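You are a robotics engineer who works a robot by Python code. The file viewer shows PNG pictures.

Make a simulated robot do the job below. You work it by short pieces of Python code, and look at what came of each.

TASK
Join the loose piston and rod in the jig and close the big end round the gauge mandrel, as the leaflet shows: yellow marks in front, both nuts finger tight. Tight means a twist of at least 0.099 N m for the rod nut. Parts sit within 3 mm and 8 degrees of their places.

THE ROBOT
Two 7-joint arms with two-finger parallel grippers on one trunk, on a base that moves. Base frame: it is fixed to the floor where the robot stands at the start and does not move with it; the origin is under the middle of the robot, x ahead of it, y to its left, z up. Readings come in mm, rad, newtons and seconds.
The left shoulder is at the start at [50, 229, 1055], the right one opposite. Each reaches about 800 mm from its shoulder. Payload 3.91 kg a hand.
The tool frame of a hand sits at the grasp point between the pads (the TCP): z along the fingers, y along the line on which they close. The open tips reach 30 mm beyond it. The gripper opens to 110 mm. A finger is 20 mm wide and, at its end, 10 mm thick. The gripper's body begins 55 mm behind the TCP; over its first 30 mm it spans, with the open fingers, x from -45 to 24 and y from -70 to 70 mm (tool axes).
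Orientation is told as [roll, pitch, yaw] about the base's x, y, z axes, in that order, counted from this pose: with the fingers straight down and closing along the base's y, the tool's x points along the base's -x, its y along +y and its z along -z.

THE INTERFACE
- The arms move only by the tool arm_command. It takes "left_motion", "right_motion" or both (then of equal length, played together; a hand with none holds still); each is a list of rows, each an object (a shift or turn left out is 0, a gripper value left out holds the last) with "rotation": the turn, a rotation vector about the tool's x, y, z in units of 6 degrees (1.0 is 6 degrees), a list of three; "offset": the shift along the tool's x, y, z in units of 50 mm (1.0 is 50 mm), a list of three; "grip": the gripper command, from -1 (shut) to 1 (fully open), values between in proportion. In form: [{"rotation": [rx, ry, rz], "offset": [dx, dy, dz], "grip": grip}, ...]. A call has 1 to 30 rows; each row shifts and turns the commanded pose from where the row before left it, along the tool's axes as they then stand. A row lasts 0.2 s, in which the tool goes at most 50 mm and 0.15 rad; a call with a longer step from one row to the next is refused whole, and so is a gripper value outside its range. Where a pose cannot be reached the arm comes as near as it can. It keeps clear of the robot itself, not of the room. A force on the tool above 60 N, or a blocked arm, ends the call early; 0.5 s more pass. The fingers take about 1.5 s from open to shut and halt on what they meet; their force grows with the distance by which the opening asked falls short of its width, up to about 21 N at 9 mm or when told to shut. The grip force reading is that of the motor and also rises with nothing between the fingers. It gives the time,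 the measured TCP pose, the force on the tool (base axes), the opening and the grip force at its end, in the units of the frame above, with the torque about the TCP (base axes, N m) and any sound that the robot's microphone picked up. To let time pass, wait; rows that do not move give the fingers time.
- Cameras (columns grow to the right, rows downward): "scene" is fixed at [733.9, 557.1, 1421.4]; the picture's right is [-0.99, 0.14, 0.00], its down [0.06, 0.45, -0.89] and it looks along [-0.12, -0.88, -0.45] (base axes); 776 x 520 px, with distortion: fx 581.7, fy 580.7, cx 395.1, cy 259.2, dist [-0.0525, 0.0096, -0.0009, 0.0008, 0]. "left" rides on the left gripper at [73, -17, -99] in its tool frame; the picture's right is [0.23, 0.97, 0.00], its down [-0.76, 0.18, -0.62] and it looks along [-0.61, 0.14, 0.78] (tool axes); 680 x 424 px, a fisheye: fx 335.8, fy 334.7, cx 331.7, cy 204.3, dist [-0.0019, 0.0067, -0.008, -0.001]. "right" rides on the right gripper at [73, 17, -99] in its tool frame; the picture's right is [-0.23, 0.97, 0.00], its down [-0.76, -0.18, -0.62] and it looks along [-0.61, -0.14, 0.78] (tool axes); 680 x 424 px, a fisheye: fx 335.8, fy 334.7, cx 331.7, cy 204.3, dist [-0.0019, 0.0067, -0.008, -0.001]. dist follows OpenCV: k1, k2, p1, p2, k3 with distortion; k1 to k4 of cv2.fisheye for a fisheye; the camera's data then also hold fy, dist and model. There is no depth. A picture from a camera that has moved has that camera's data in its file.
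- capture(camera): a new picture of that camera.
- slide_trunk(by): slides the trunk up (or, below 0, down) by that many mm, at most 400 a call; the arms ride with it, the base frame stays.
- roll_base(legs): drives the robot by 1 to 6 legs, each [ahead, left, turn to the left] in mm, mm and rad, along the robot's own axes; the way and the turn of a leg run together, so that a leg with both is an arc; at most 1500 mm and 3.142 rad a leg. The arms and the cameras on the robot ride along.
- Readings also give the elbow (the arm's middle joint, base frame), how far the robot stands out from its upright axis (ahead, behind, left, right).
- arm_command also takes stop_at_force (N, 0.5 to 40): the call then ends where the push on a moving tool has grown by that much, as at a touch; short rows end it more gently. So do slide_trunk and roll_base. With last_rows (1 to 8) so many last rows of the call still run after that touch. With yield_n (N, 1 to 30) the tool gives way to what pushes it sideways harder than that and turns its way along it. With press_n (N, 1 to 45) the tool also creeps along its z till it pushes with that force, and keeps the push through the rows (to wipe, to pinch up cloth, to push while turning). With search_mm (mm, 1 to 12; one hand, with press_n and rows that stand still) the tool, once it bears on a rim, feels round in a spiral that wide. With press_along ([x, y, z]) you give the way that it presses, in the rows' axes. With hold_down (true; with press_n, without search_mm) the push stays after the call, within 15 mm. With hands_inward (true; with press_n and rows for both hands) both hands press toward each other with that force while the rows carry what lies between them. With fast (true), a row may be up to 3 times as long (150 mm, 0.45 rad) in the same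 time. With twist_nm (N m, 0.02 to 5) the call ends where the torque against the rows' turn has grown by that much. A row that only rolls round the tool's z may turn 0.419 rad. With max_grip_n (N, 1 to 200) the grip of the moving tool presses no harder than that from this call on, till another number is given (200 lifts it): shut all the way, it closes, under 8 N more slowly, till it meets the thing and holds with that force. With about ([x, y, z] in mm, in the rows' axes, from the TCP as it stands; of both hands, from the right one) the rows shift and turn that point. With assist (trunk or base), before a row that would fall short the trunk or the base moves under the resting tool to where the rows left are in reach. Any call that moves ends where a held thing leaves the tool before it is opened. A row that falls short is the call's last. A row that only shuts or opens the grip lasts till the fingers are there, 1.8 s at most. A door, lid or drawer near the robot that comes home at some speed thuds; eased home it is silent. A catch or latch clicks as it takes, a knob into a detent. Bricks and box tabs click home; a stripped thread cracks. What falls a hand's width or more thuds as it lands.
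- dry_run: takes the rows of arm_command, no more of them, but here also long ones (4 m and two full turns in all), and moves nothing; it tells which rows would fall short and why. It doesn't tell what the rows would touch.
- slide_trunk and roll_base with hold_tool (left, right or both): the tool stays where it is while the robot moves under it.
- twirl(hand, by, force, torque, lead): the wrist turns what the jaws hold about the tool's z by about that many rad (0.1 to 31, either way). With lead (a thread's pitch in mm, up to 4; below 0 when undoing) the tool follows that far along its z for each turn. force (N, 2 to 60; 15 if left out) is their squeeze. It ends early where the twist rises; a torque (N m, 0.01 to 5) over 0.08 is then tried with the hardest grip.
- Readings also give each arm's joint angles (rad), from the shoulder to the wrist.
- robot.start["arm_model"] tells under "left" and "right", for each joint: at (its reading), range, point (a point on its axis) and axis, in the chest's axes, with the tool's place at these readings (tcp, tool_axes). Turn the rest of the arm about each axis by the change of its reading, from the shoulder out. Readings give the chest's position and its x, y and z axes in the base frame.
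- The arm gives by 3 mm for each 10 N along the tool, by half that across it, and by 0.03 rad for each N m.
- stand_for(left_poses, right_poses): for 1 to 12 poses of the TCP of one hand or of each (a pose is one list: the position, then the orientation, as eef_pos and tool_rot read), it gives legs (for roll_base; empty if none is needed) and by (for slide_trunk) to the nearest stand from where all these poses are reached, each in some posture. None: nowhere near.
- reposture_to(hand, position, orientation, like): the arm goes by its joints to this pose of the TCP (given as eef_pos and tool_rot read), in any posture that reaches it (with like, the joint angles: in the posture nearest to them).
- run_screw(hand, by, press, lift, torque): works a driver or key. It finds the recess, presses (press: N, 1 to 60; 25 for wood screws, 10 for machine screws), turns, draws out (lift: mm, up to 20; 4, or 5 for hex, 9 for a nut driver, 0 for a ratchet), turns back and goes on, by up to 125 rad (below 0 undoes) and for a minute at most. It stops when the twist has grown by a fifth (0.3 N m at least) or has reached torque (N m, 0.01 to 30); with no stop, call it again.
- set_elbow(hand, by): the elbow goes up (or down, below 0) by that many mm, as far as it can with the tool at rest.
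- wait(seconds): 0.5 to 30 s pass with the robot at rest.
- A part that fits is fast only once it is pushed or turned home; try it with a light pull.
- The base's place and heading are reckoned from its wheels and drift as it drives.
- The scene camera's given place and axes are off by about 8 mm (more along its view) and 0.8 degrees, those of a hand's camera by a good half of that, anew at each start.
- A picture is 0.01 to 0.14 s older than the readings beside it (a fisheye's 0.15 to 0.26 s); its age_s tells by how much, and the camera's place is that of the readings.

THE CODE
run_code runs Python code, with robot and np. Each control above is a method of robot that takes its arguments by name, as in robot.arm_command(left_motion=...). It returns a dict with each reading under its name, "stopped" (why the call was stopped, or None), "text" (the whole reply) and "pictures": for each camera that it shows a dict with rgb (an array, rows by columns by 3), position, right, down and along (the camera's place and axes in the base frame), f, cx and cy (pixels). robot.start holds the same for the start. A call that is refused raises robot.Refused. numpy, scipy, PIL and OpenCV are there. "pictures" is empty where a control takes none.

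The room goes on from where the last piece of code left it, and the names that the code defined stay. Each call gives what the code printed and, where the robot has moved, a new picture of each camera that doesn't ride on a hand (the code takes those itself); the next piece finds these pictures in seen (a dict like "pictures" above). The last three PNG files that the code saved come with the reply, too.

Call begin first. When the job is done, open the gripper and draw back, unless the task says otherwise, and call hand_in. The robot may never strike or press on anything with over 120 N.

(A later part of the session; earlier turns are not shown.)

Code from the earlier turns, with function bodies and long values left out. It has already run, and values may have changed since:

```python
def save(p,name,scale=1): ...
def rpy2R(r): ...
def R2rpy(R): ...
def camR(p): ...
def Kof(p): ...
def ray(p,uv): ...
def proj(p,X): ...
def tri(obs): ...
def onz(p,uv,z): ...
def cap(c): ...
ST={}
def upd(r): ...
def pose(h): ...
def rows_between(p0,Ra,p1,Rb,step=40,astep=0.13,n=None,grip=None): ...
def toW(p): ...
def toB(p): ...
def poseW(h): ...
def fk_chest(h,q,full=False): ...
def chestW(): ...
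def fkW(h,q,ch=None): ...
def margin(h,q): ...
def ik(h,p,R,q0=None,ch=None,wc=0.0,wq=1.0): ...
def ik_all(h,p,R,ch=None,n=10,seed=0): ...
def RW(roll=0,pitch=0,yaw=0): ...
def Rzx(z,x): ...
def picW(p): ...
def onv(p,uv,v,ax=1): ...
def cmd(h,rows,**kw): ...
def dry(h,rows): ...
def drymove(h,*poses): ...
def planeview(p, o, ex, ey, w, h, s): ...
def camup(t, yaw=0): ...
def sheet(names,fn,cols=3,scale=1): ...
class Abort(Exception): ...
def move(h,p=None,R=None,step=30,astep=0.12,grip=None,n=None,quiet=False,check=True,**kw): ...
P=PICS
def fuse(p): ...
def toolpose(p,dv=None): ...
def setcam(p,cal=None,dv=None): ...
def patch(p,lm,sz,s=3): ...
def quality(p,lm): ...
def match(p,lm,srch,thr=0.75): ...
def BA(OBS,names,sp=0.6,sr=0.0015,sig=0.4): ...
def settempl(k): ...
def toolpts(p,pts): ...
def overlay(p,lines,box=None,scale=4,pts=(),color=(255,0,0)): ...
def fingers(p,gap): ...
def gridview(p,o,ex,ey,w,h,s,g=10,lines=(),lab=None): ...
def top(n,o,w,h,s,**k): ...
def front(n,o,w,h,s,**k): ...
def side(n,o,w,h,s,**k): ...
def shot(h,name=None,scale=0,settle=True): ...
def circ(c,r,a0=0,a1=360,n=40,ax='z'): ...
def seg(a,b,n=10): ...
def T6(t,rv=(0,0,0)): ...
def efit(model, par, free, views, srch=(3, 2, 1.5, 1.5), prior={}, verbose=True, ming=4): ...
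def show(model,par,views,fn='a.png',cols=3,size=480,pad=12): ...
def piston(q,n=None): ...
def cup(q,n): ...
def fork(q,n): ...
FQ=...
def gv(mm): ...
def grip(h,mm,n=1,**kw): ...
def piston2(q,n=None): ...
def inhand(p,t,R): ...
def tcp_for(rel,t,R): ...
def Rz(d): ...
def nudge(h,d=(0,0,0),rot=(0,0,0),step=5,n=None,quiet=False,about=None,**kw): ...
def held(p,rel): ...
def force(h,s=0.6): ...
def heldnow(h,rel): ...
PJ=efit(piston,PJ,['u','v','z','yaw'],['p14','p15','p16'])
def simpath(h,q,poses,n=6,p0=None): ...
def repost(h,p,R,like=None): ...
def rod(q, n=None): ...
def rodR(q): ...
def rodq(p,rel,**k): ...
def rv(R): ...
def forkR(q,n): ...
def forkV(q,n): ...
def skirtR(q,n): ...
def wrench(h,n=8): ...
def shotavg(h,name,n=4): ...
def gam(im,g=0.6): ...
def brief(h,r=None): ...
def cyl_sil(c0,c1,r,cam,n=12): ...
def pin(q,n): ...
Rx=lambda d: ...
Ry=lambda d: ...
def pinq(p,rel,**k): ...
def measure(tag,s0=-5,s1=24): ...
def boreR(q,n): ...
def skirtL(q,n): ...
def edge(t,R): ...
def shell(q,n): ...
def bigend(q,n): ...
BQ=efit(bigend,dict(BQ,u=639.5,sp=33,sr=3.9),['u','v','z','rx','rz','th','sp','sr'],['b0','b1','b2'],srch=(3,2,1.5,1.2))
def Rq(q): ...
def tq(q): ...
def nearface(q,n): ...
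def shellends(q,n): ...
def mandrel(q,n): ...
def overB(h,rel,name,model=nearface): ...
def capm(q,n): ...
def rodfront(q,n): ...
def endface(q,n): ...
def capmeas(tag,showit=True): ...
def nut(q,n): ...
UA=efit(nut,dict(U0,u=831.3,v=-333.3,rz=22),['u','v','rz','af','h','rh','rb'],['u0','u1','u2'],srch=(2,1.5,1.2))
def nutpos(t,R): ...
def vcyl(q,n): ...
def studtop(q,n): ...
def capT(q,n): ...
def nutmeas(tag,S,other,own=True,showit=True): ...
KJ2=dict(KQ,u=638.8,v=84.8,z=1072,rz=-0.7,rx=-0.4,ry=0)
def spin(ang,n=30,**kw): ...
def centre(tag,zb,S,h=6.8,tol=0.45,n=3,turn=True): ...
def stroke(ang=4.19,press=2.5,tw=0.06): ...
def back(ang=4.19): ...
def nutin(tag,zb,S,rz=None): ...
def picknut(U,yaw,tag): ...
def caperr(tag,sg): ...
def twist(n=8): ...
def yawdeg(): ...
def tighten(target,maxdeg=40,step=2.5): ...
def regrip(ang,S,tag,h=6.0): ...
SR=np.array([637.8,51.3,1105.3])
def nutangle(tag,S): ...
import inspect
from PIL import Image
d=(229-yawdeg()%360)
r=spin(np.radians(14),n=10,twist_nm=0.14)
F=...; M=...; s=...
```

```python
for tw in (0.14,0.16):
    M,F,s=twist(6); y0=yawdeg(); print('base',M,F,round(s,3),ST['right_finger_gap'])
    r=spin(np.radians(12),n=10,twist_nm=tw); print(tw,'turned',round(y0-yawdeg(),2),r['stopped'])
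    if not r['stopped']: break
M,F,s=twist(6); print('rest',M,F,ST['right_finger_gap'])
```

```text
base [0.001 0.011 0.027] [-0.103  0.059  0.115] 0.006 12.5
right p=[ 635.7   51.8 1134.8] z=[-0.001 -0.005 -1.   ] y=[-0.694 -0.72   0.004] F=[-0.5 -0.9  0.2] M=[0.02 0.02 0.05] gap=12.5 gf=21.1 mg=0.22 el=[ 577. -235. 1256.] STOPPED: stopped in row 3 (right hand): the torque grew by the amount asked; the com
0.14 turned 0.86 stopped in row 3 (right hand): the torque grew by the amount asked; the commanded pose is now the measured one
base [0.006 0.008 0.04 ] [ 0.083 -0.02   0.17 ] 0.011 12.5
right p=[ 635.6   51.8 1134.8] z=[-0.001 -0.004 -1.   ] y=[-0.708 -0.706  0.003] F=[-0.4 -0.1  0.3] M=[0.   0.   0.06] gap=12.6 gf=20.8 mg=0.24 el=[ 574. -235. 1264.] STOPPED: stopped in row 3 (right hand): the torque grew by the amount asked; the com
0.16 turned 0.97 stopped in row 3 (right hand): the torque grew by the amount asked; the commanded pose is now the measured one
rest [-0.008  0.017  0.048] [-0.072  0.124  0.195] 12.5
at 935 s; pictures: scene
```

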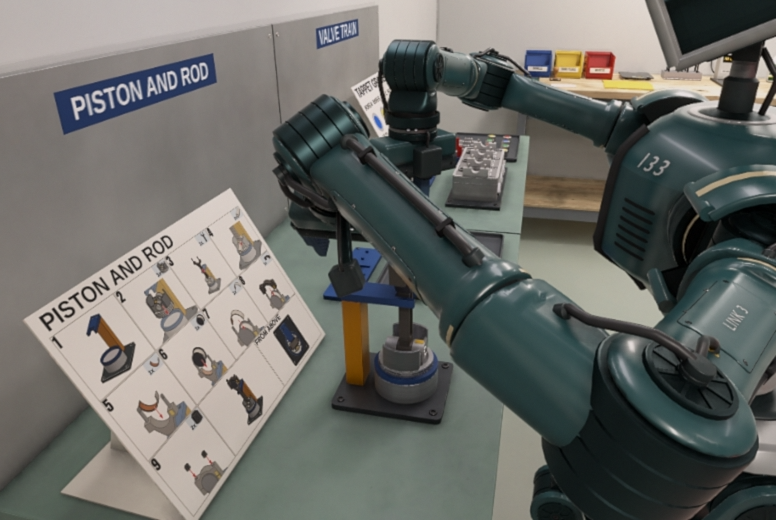

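```python
grip('right',20.5)
nudge('right',[0,0,20],step=5,quiet=True)
nudge('left',[0,35,0],quiet=True)
move('right',[639.7,119,1153],RW(0,0,120),step=15)
for rz in (10,30,50):
    q,tip,da=nutin('l1',1097.8,np.array([639.7,119,1105]),rz=rz); print(tq(q),q['rz'],tip,da)
Image.fromarray(P['l1']['rgb'].astype(np.uint8)[60:260,220:460]).resize((1200,1000),Image.LANCZOS).save('a.png')
```

```text
right p=[ 635.3   52.  1134.4] z=[-0.001 -0.004 -1.   ] y=[-0.707 -0.708  0.003] F=[0.  0.2 0.6] M=[ 0.02 -0.02  0.03] gap=20.4 gf=0.1 mg=0.24 el=[ 574. -235. 1264.]
right p=[ 640.7  119.8 1151.7] z=[ 0.001 -0.003 -1.   ] y=[-0.868 -0.496  0.001] F=[0.2 0.1 0.2] M=[-0.01  0.01  0.03] gap=20.4 gf=0.0 mg=0.25 el=[ 566. -164. 1282.]
[ 640.389  118.235 1097.8  ] 12.59473149737806 [ 640.045  119.399 1121.302] -17.251678655580946
[ 640.347  118.338 1097.8  ] 38.28094978578615 [ 640.025  119.288 1121.303] 8.433899869733864
[ 640.384  118.341 1097.8  ] 40.17322725290751 [ 640.096  119.261 1121.303] 10.329382302179965
at 942 s; pictures: scene, a.png
```

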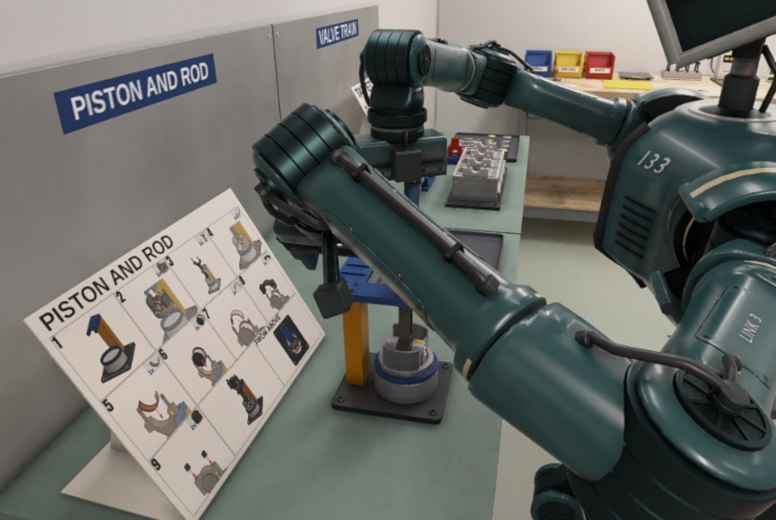

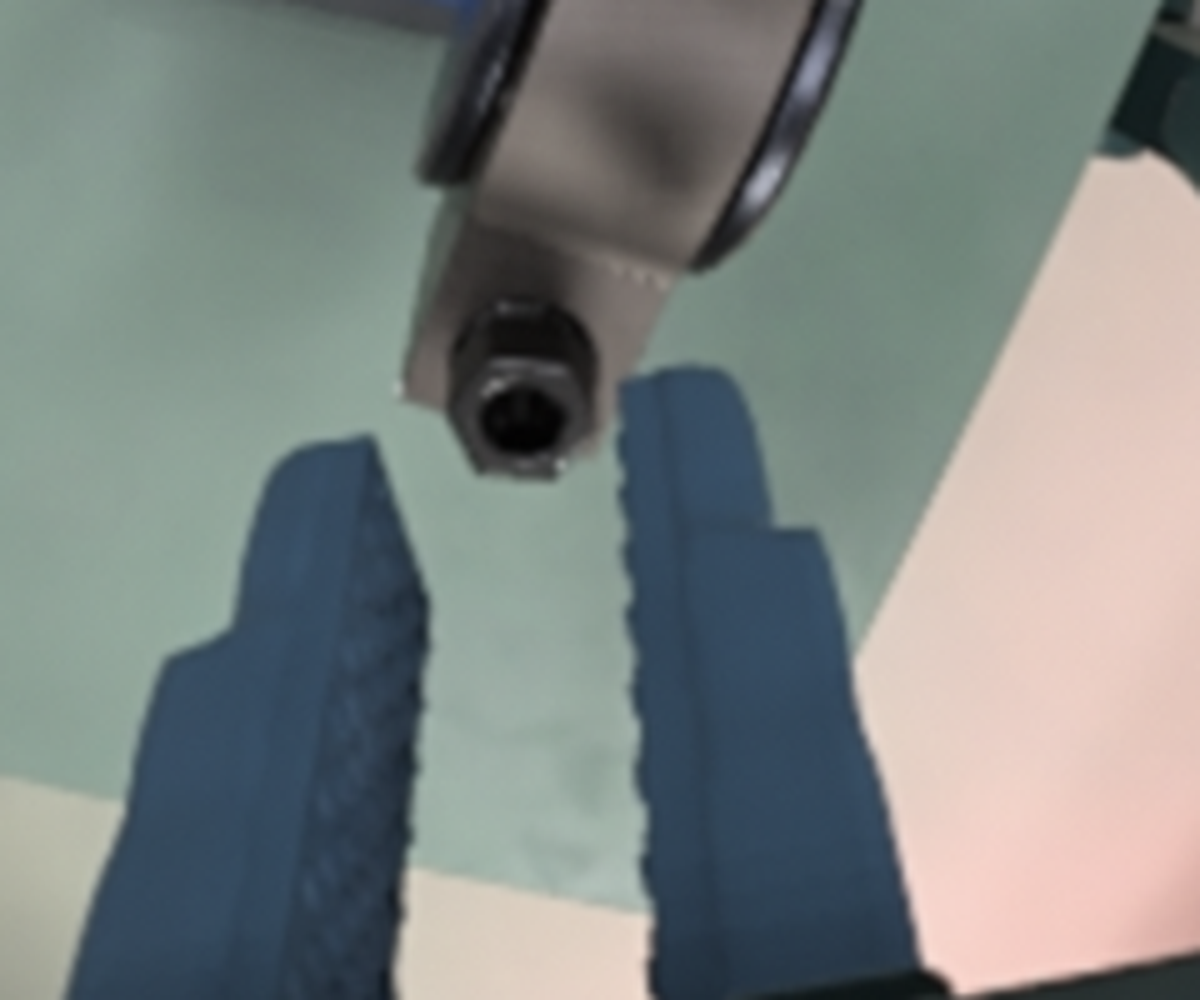

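```python
SL2=np.array([640.3,118.5,1105])
t,R=poseW('right'); tip=t+30*R[:,2]
nudge('right',[0.3,-0.8,0],rot=(0,0,10),quiet=True)
t,R=poseW('right'); tip=t+30*R[:,2]
r=nudge('right',[0,0,1097.8+7.5-tip[2]],step=3,stop_at_force=3)
q=centre('l2',1097.8,SL2,h=6.2,tol=0.55)
m0,_=nutangle('l3',SL2)
grip('right',0)
M,F,s=twist(6); print('shut',M,F,s, yawdeg())
shot('right','l4'); Image.fromarray(np.hstack([P[k]['rgb'].astype(np.uint8)[80:230,260:420] for k in('l3','l4')])).resize((1600,750),Image.LANCZOS).save('a.png')
```

```text
right p=[ 640.3  120.3 1134.3] z=[-0.002 -0.003 -1.   ] y=[-0.771 -0.637  0.004] F=[-0.   0.4  0.2] M=[ 0.   -0.01 -0.01] gap=20.4 gf=0.1 mg=0.26 el=[ 570. -168. 1269.]
  nut [ 639.8  119.8 1097.8] e [-0.09 -0.21  0.34] da 0.7
[41.7 13.7 41.4 41.7 41.8] -> 41.0
right p=[ 640.3  120.4 1134.7] z=[-0.002 -0.003 -1.   ] y=[-0.771 -0.637  0.004] F=[ 0.2 -0.2 -0.5] M=[ 0.06 -0.05  0.02] gap=12.4 gf=21.3 mg=0.26 el=[ 570. -168. 1269.]
shut [ 0.014 -0.018  0.01 ] [0.117 0.132 0.125] 0.0023570226039551587 -140.45447170522306
at 950 s; pictures: scene, a.png
```

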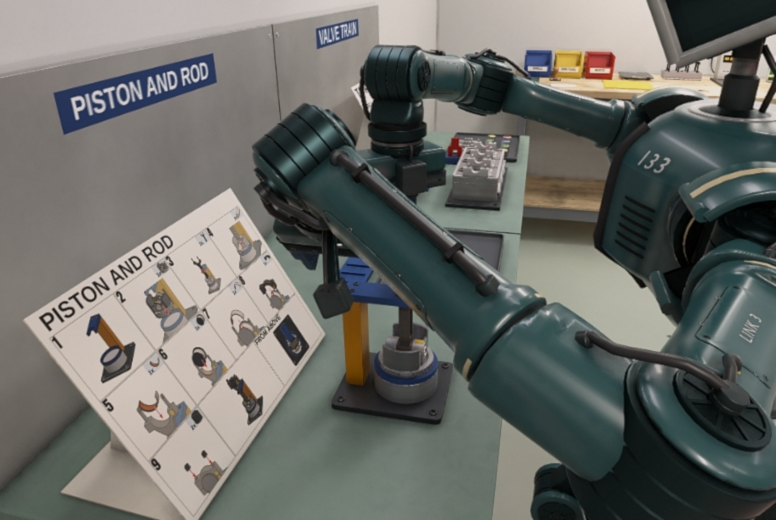

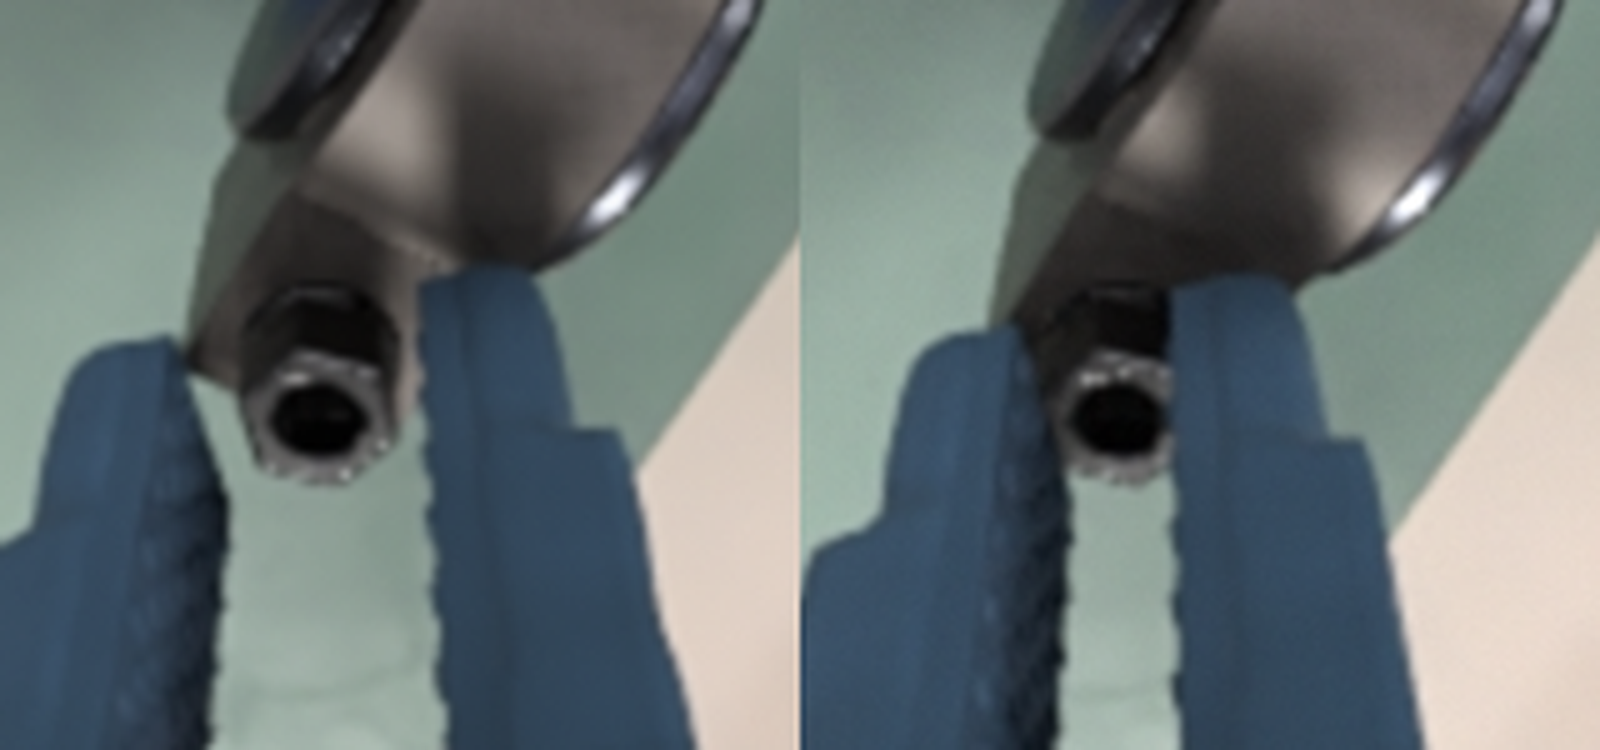

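```python
y0=yawdeg()
r=spin(np.radians(60),n=30,twist_nm=0.14); print('turned',round((y0-yawdeg())%360,2),r['stopped'])
M,F,s=twist(6); print('rest',M,F,ST['right_finger_gap'])
shot('right','l5'); Image.fromarray(np.hstack([P[k]['rgb'].astype(np.uint8)[80:230,260:420] for k in('l4','l5')])).resize((1600,750),Image.LANCZOS).save('a.png')
```

```text
right p=[ 640.4  120.4 1134.7] z=[ 0.001 -0.004 -1.   ] y=[-0.978 -0.208  0.   ] F=[ 0.6 -0.3  1.3] M=[-0.01  0.01  0.03] gap=12.3 gf=21.8 mg=0.29 el=[ 570. -165. 1276.] STOPPED: stopped in row 15 (right hand): the torque grew by the amount asked; the co
turned 27.56 stopped in row 15 (right hand): the torque grew by the amount asked; the commanded pose is now the measured one
rest [0.009 0.013 0.047] [ 0.273 -0.145  0.142] 12.3
at 960 s; pictures: scene, a.png
```

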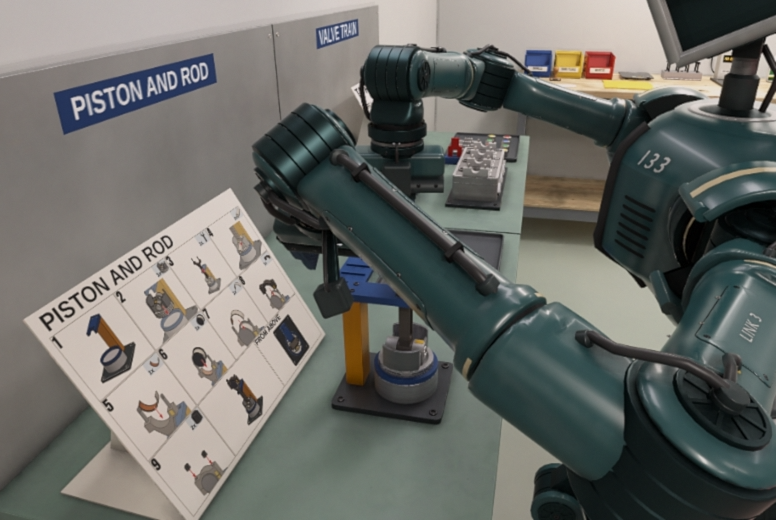

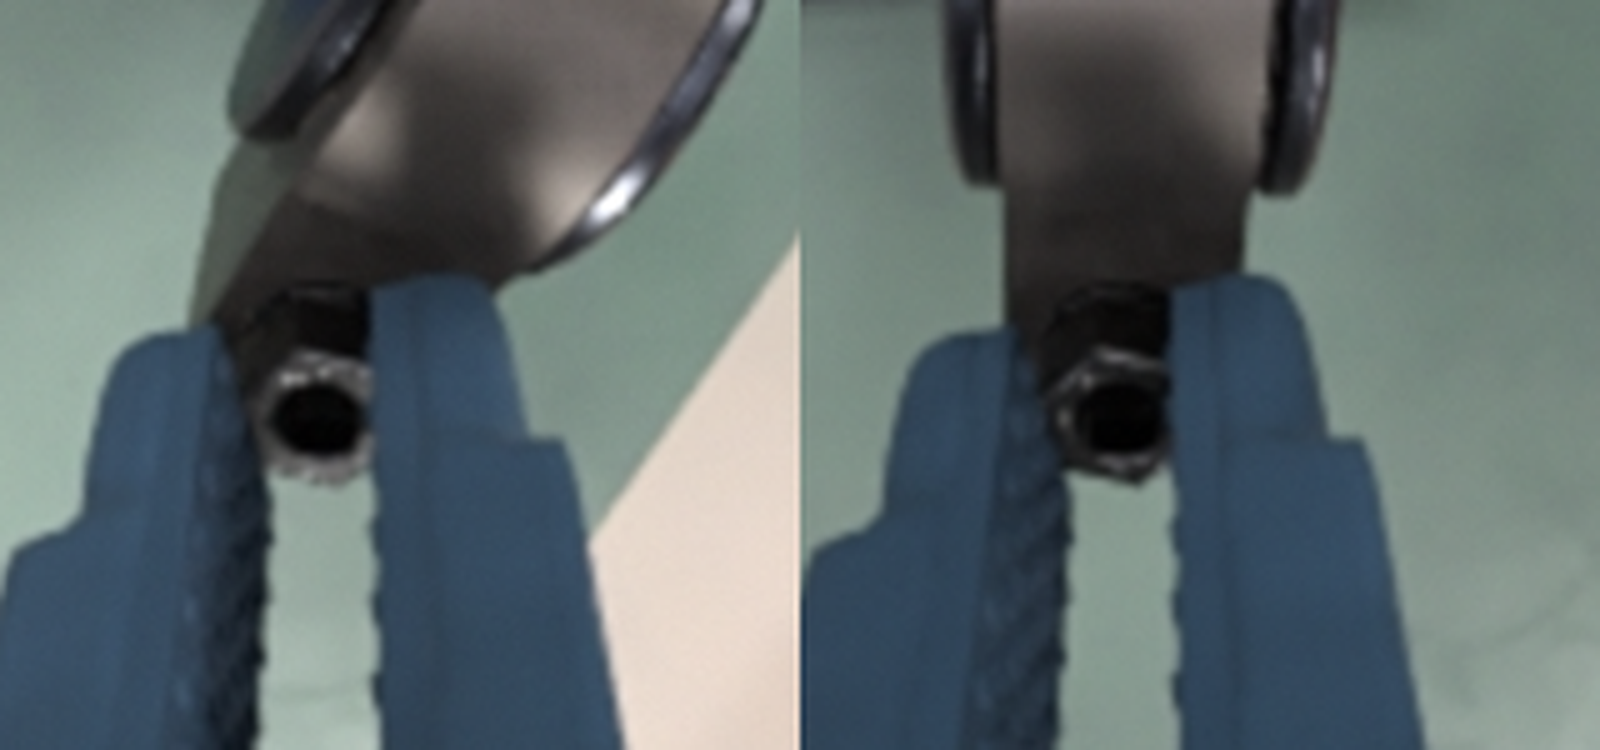

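```python
y0=yawdeg()
r=spin(np.radians(30),n=25,twist_nm=0.14); print('turned',round((y0-yawdeg())%360,2),r['stopped'])
M,F,s=twist(6); print('rest',M,F,ST['right_finger_gap'])
shot('right','l6'); Image.fromarray(np.hstack([P[k]['rgb'].astype(np.uint8)[80:230,260:420] for k in('l5','l6')])).resize((1600,750),Image.LANCZOS).save('a.png')
```

```text
right p=[ 640.5  120.4 1134.7] z=[ 0.004 -0.005 -1.   ] y=[-0.997 -0.074 -0.004] F=[-0.4  0.5  0.4] M=[ 0.01 -0.02  0.03] gap=12.3 gf=21.3 mg=0.29 el=[ 566. -169. 1276.] STOPPED: stopped in row 7 (right hand): the torque grew by the amount asked; the com
turned 7.73 stopped in row 7 (right hand): the torque grew by the amount asked; the commanded pose is now the measured one
rest [-0.009 -0.014  0.037] [ 0.048 -0.019 -0.008] 12.3
at 966 s; pictures: scene, a.png
```

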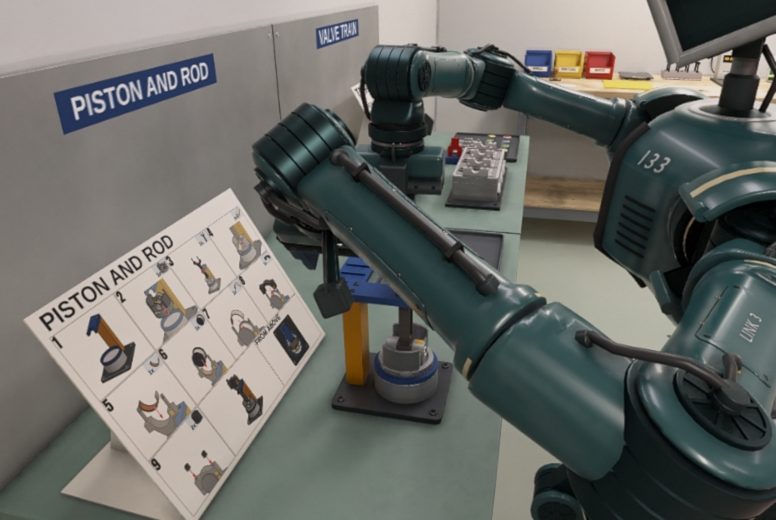

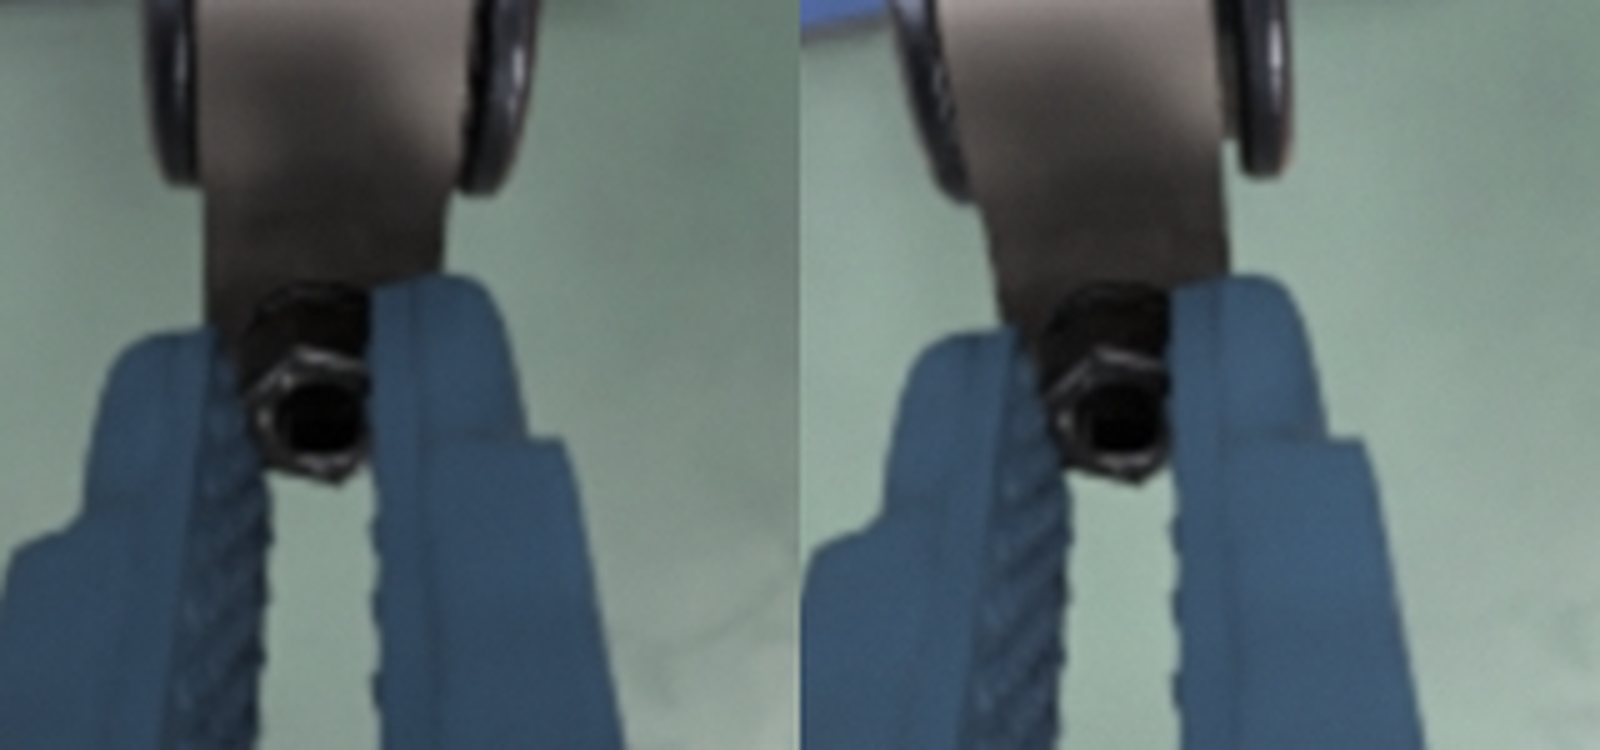

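```python
y0=yawdeg()
r=spin(np.radians(12),n=12,twist_nm=0.15); print('turned',round((y0-yawdeg())%360,2),r['stopped'])
M,F,s=twist(4); print('rest',M,F,ST['right_finger_gap'])
grip('right',24)
nudge('right',[0,0,32],step=5)
move('right',[625,85,1170],RW(0,0,45),grip=gv(80),quiet=True)
move('right',[625,85,1170],RW(0,0,0),grip=gv(80))
shotavg('right','f1',4)
move('left',[645,215,1165],quiet=True); shotavg('left','f2',4)
Image.fromarray(np.vstack([P[k]['rgb'].astype(np.uint8) for k in('f1','f2')])).resize((1360,1696),Image.LANCZOS).save('a.png')
print(PJ); print(FQ); print(BQ)
```

```text
right p=[ 640.7  120.4 1134.6] z=[ 0.006 -0.002 -1.   ] y=[-0.991  0.131 -0.006] F=[-0.4  0.6  0.8] M=[-0.   -0.04  0.17] gap=12.4 gf=21.3 mg=0.30 el=[ 568. -170. 1280.]
turned 11.8 None
rest [-0.003 -0.02   0.08 ] [-0.041  0.129 -0.038] 12.4
right p=[ 640.7  120.4 1134.6] z=[ 0.004 -0.003 -1.   ] y=[-0.991  0.132 -0.004] F=[-0.7  0.6  0.9] M=[-0.02 -0.02  0.  ] gap=23.7 gf=0.1 mg=0.30 el=[ 567. -170. 1278.]
right p=[ 640.5  118.8 1167.5] z=[ 0.004 -0.001 -1.   ] y=[-0.991  0.132 -0.004] F=[-0.4 -0.7  0.5] M=[0.01 0.01 0.02] gap=23.7 gf=0.1 mg=0.24 el=[ 563. -164. 1292.]
right p=[ 624.8   87.1 1170.8] z=[-0.001 -0.001 -1.   ] y=[-0.005  1.    -0.001] F=[0.6 0.2 0.3] M=[0.   0.   0.02] gap=79.9 gf=0.0 mg=0.32 el=[ 547. -203. 1318.]
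{'u': np.float64(637.6248371326749), 'v': np.float64(83.21979214526318), 'z': np.float64(895.1328642000469), 'yaw': np.float64(0.09295881196704436), 'Hs': np.float64(51.02882548679363), 'Ro': np.float64(40.84985872207966), 'Ri': np.float64(37.340518425499695), 'xi': np.float64(11.739521304750717), 'xo': np.float64(29.007263479451723), 'Hp': np.float64(29.76811214273744), 'rb': np.float64(10.087578100666077), 'Rb': np.float64(15.469264346241676), 'Hr': np.float64(16.79617984990212), 'As': np.float64(44.41446954685566), 'xw': np.float64(23.14208425478397), 'Hw': np.float64(36.607354236858754), 'rx': 0, 'ry': 0}
{'u': np.float64(650.7137008550379), 'v': np.float64(83.98557539593727), 'z': np.float64(1019.8645175218369), 'yaw': np.float64(-0.03780153419452704), 'w': np.float64(11.722634707442943), 'W': np.float64(19.917682541190487)}
{'u': 638.7, 'v': 84.3, 'z': 1072.2, 'rx': -0.4, 'ry': 0, 'rz': -0.8, 'th': np.float64(10.987621604001614), 'sp': np.float64(34.0788499260429), 'sr': np.float64(3.6163866045607485)}
at 980 s; pictures: scene, a.png
```

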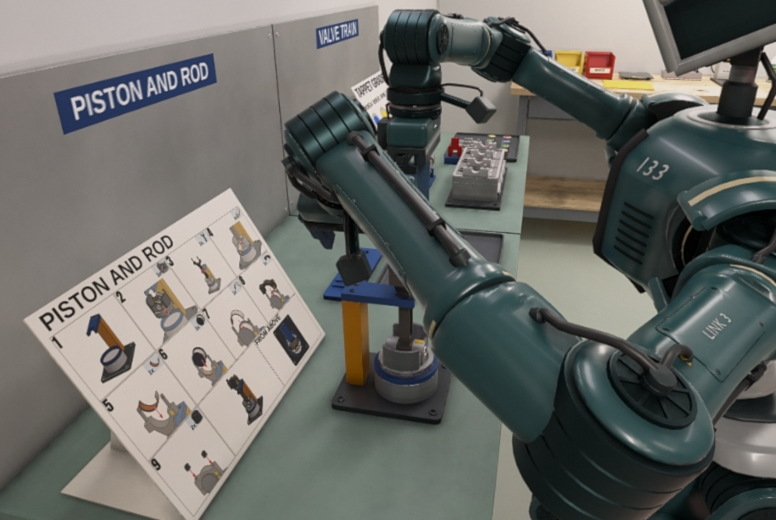

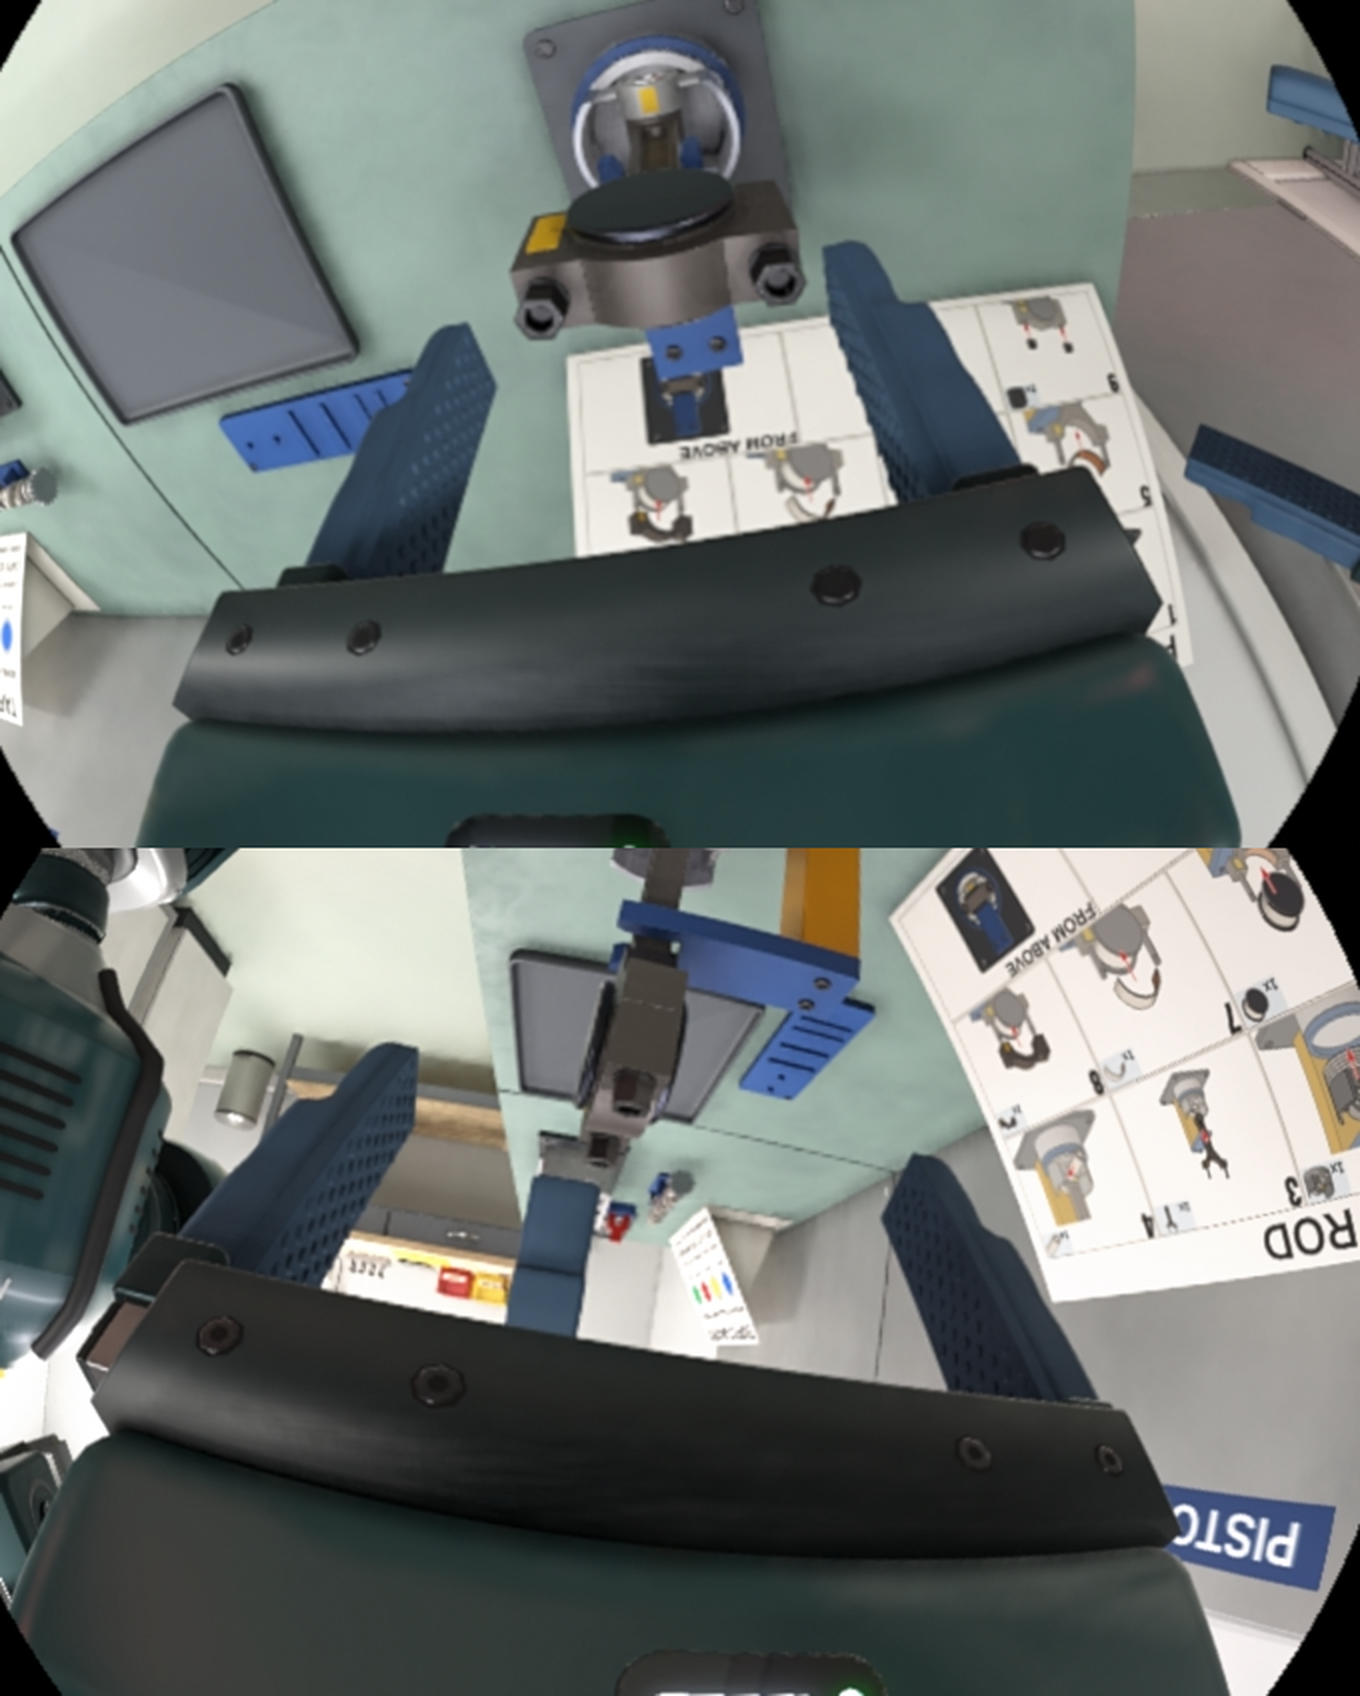

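```python
q=efit(capT,dict(KJ2,u=638.3,v=85,rz=-2.5),['u','v','rz'],['f1'],srch=(3,2,1.5,1.2)); print(q)
q2=efit(capT,dict(KJ2,u=638.3,v=85,rz=-2.5),['u','v','rz'],['f1','f2'],srch=(3,2,1.5,1.2)); print(q2)
for nm,S in (('L',[640,119]),('R',[636.5,51.5])):
    qn=efit(nut,dict(UA,u=S[0],v=S[1],z=1097.8,rz=50,parts='h'),['u','v'],['f1'],srch=(2.5,1.5,1.2),verbose=False); print(nm,tq(qn))
qp=efit(piston,dict(PJ),['u','v','yaw'],['f1'],srch=(3,2,1.5,1.2)); print({k:round(float(qp[k]),2) for k in('u','v','z','yaw')})
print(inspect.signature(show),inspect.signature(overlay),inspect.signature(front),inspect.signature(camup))
Image.fromarray(P['f1']['rgb'].astype(np.uint8)[0:200,230:430]).resize((1200,1200),Image.LANCZOS).save('a.png')
```

```text
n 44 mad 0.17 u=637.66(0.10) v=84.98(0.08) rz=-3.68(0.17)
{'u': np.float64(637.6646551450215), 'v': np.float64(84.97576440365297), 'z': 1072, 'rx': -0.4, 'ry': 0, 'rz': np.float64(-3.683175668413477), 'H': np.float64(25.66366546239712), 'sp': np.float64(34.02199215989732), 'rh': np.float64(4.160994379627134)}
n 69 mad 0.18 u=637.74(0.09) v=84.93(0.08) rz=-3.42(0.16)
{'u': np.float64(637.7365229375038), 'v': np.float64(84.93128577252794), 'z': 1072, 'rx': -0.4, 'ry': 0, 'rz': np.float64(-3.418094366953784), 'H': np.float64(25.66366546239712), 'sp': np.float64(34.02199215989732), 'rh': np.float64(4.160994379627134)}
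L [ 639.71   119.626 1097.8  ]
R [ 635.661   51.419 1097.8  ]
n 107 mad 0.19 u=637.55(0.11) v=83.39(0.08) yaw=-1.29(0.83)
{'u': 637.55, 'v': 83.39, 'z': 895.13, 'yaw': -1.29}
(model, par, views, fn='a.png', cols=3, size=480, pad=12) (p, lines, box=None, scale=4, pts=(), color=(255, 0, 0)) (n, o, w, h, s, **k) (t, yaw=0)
at 980 s; pictures: a.png
```

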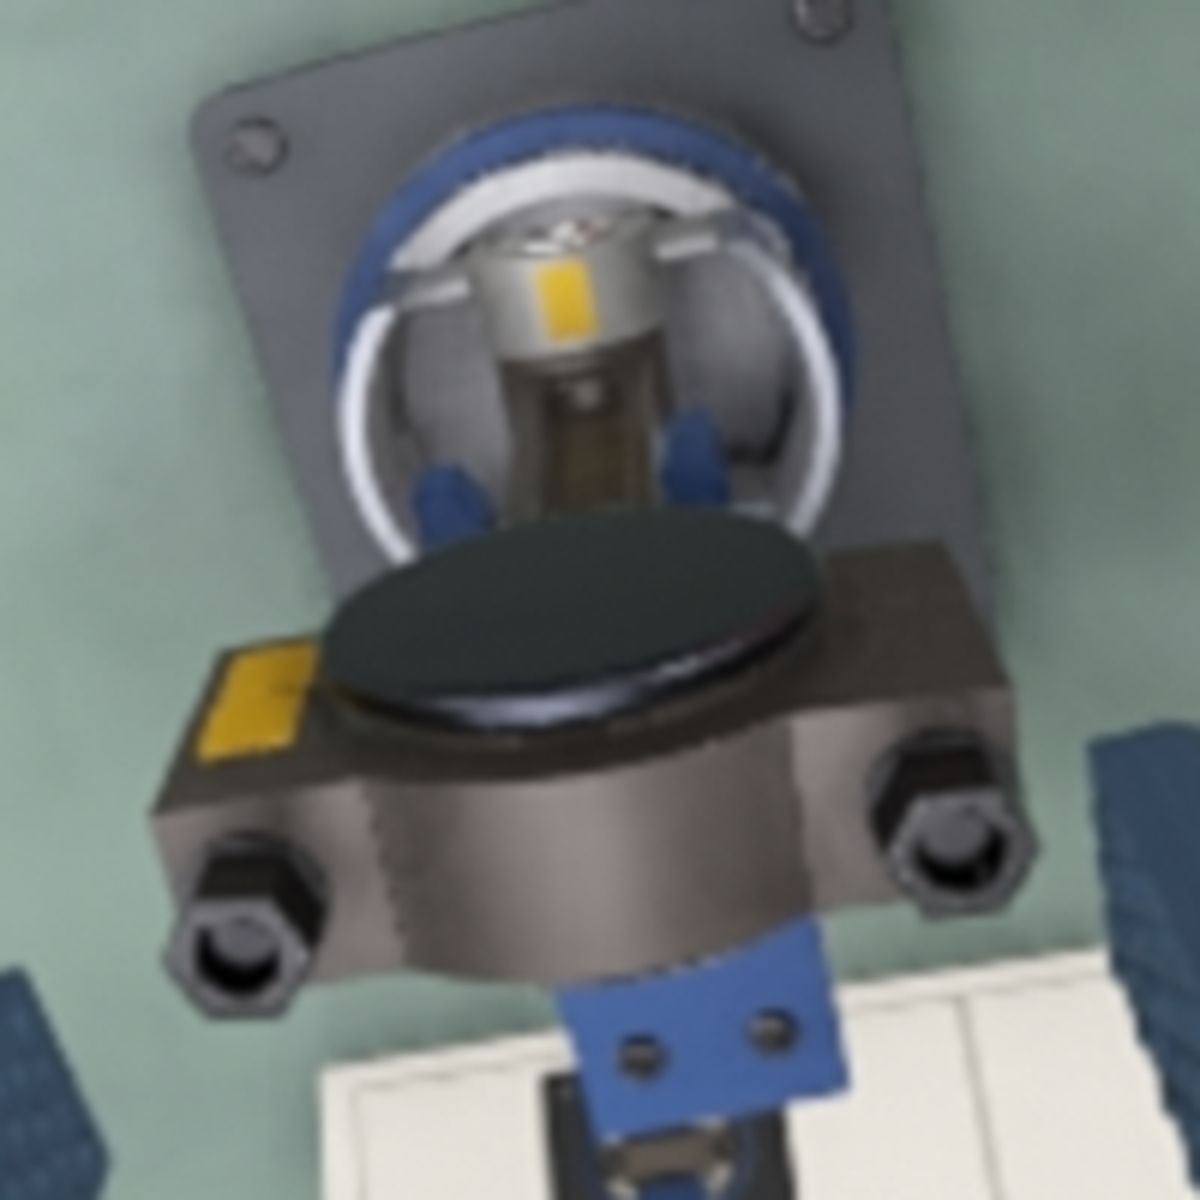

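```python
move('right',[637.7,84.9,1155],RW(0,0,-3.5),grip=gv(100),step=8)
def capin(tag):
    shotavg('right',tag,3); t,R=toolpose(P[tag])
    q=efit(capT,dict(KJ2,u=637.7,v=84.9,rz=-3.5),['u','v','rz'],[tag],srch=(3,2,1.5,1.2))
    loc=t+R[:,2]*(t[2]-1090); ay=np.degrees(np.arctan2(R[1,1],R[0,1]))-90
    print('cap',tq(q).round(2),round(q['rz'],2),'tool',loc.round(2),round(ay,2)); return q,loc,ay
q,loc,ay=capin('g1')
r=nudge('right',[q['u']-loc[0],q['v']-loc[1],1114-poseW('right')[0][2]],step=4,stop_at_force=3)
q,loc,ay=capin('g2'); shot('left','g3')
Image.fromarray(np.vstack([P[k]['rgb'].astype(np.uint8) for k in('g2','g3')])).resize((1360,1696),Image.LANCZOS).save('a.png')
```

```text
right p=[ 637.8   83.2 1154.3] z=[ 0.     0.001 -1.   ] y=[0.063 0.998 0.001] F=[-0.4 -0.6 -1.1] M=[ 0.03  0.02 -0.03] gap=100.1 gf=0.0 mg=0.35 el=[ 551. -206. 1310.]
n 43 mad 0.07 u=637.05(0.08) v=84.58(0.08) rz=-3.62(0.14)
cap [ 637.05   84.58 1072.  ] -3.62 tool [ 637.05   83.21 1090.  ] -3.67
right p=[ 640.    85.3 1114.7] z=[ 0.002 -0.001 -1.   ] y=[ 0.062  0.998 -0.001] F=[-0.3 -0.   0. ] M=[-0.02  0.02  0.  ] gap=100.1 gf=0.0 mg=0.44 el=[ 561. -206. 1296.]
n 38 mad 0.16 u=638.29(0.09) v=84.56(0.07) rz=-3.67(0.17)
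cap [ 638.29   84.56 1072.  ] -3.67 tool [ 638.48   84.61 1090.  ] -3.71
at 986 s; pictures: scene, a.png
```

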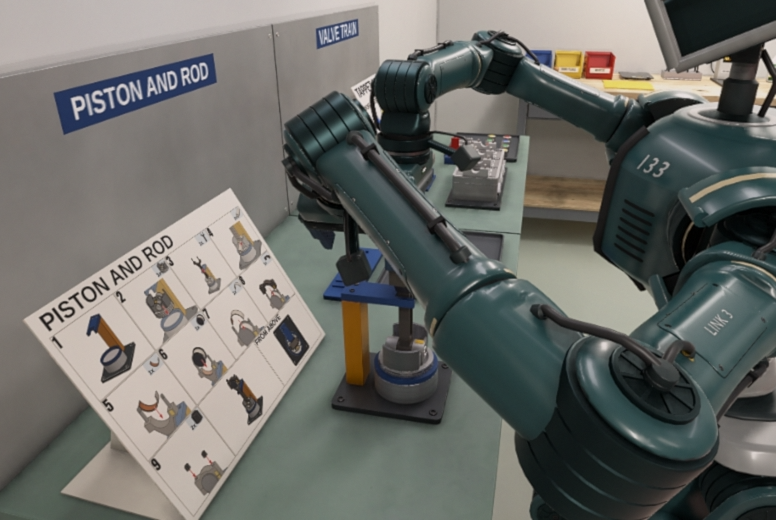

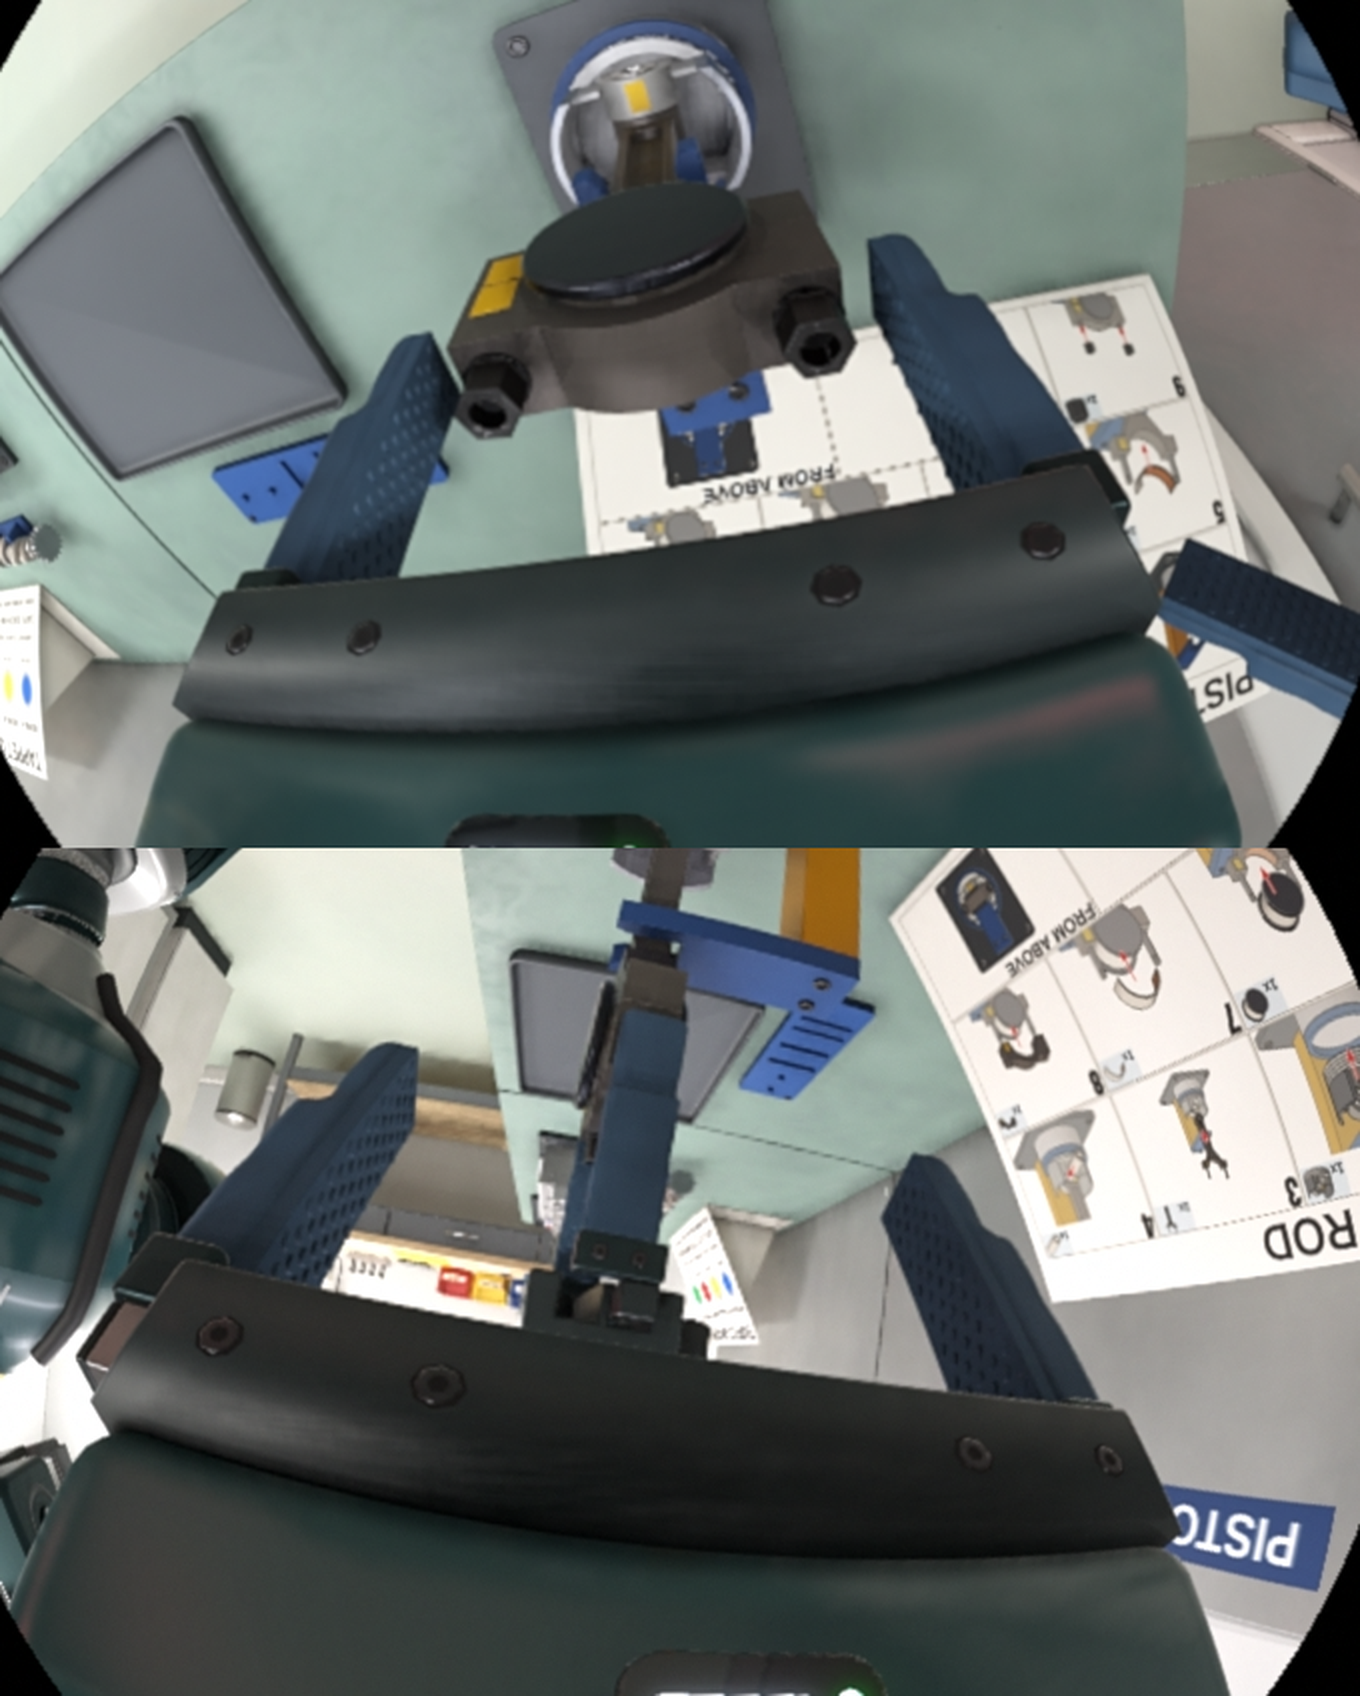

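```python
grip('right',0,max_grip_n=12)
print(wrench('right',2))
r=cmd('right',[{'rotation':[0,0,-0.45/6]}]*8,twist_nm=0.5); brief('right',r)
print(wrench('right',3))
q,loc,ay=capin('g4')
```

```text
right p=[ 639.9   85.2 1114.7] z=[ 0.001  0.002 -1.   ] y=[0.063 0.998 0.002] F=[-0.3  0.1 -0.1] M=[ 0.01 -0.02  0.  ] gap=83.7 gf=12.6 mg=0.44 el=[ 558. -207. 1298.]
(array([0.231, 0.11 , 0.06 ]), array([-0.006,  0.003,  0.01 ]))
right p=[ 639.9   85.3 1114.7] z=[ 0.002 -0.    -1.   ] y=[0.008 1.    0.   ] F=[-1.2  0.8 -0.4] M=[ 0.01  0.   -0.07] gap=83.7 gf=12.3 mg=0.43 el=[ 563. -206. 1296.]
(array([-0.029,  0.021,  0.207]), array([ 0.008, -0.022, -0.01 ]))
n 31 mad 0.12 u=638.63(0.12) v=84.76(0.08) rz=-0.35(0.22)
cap [ 638.63   84.76 1072.  ] -0.35 tool [ 638.67   84.84 1090.  ] -0.24
at 993 s; pictures: scene
```

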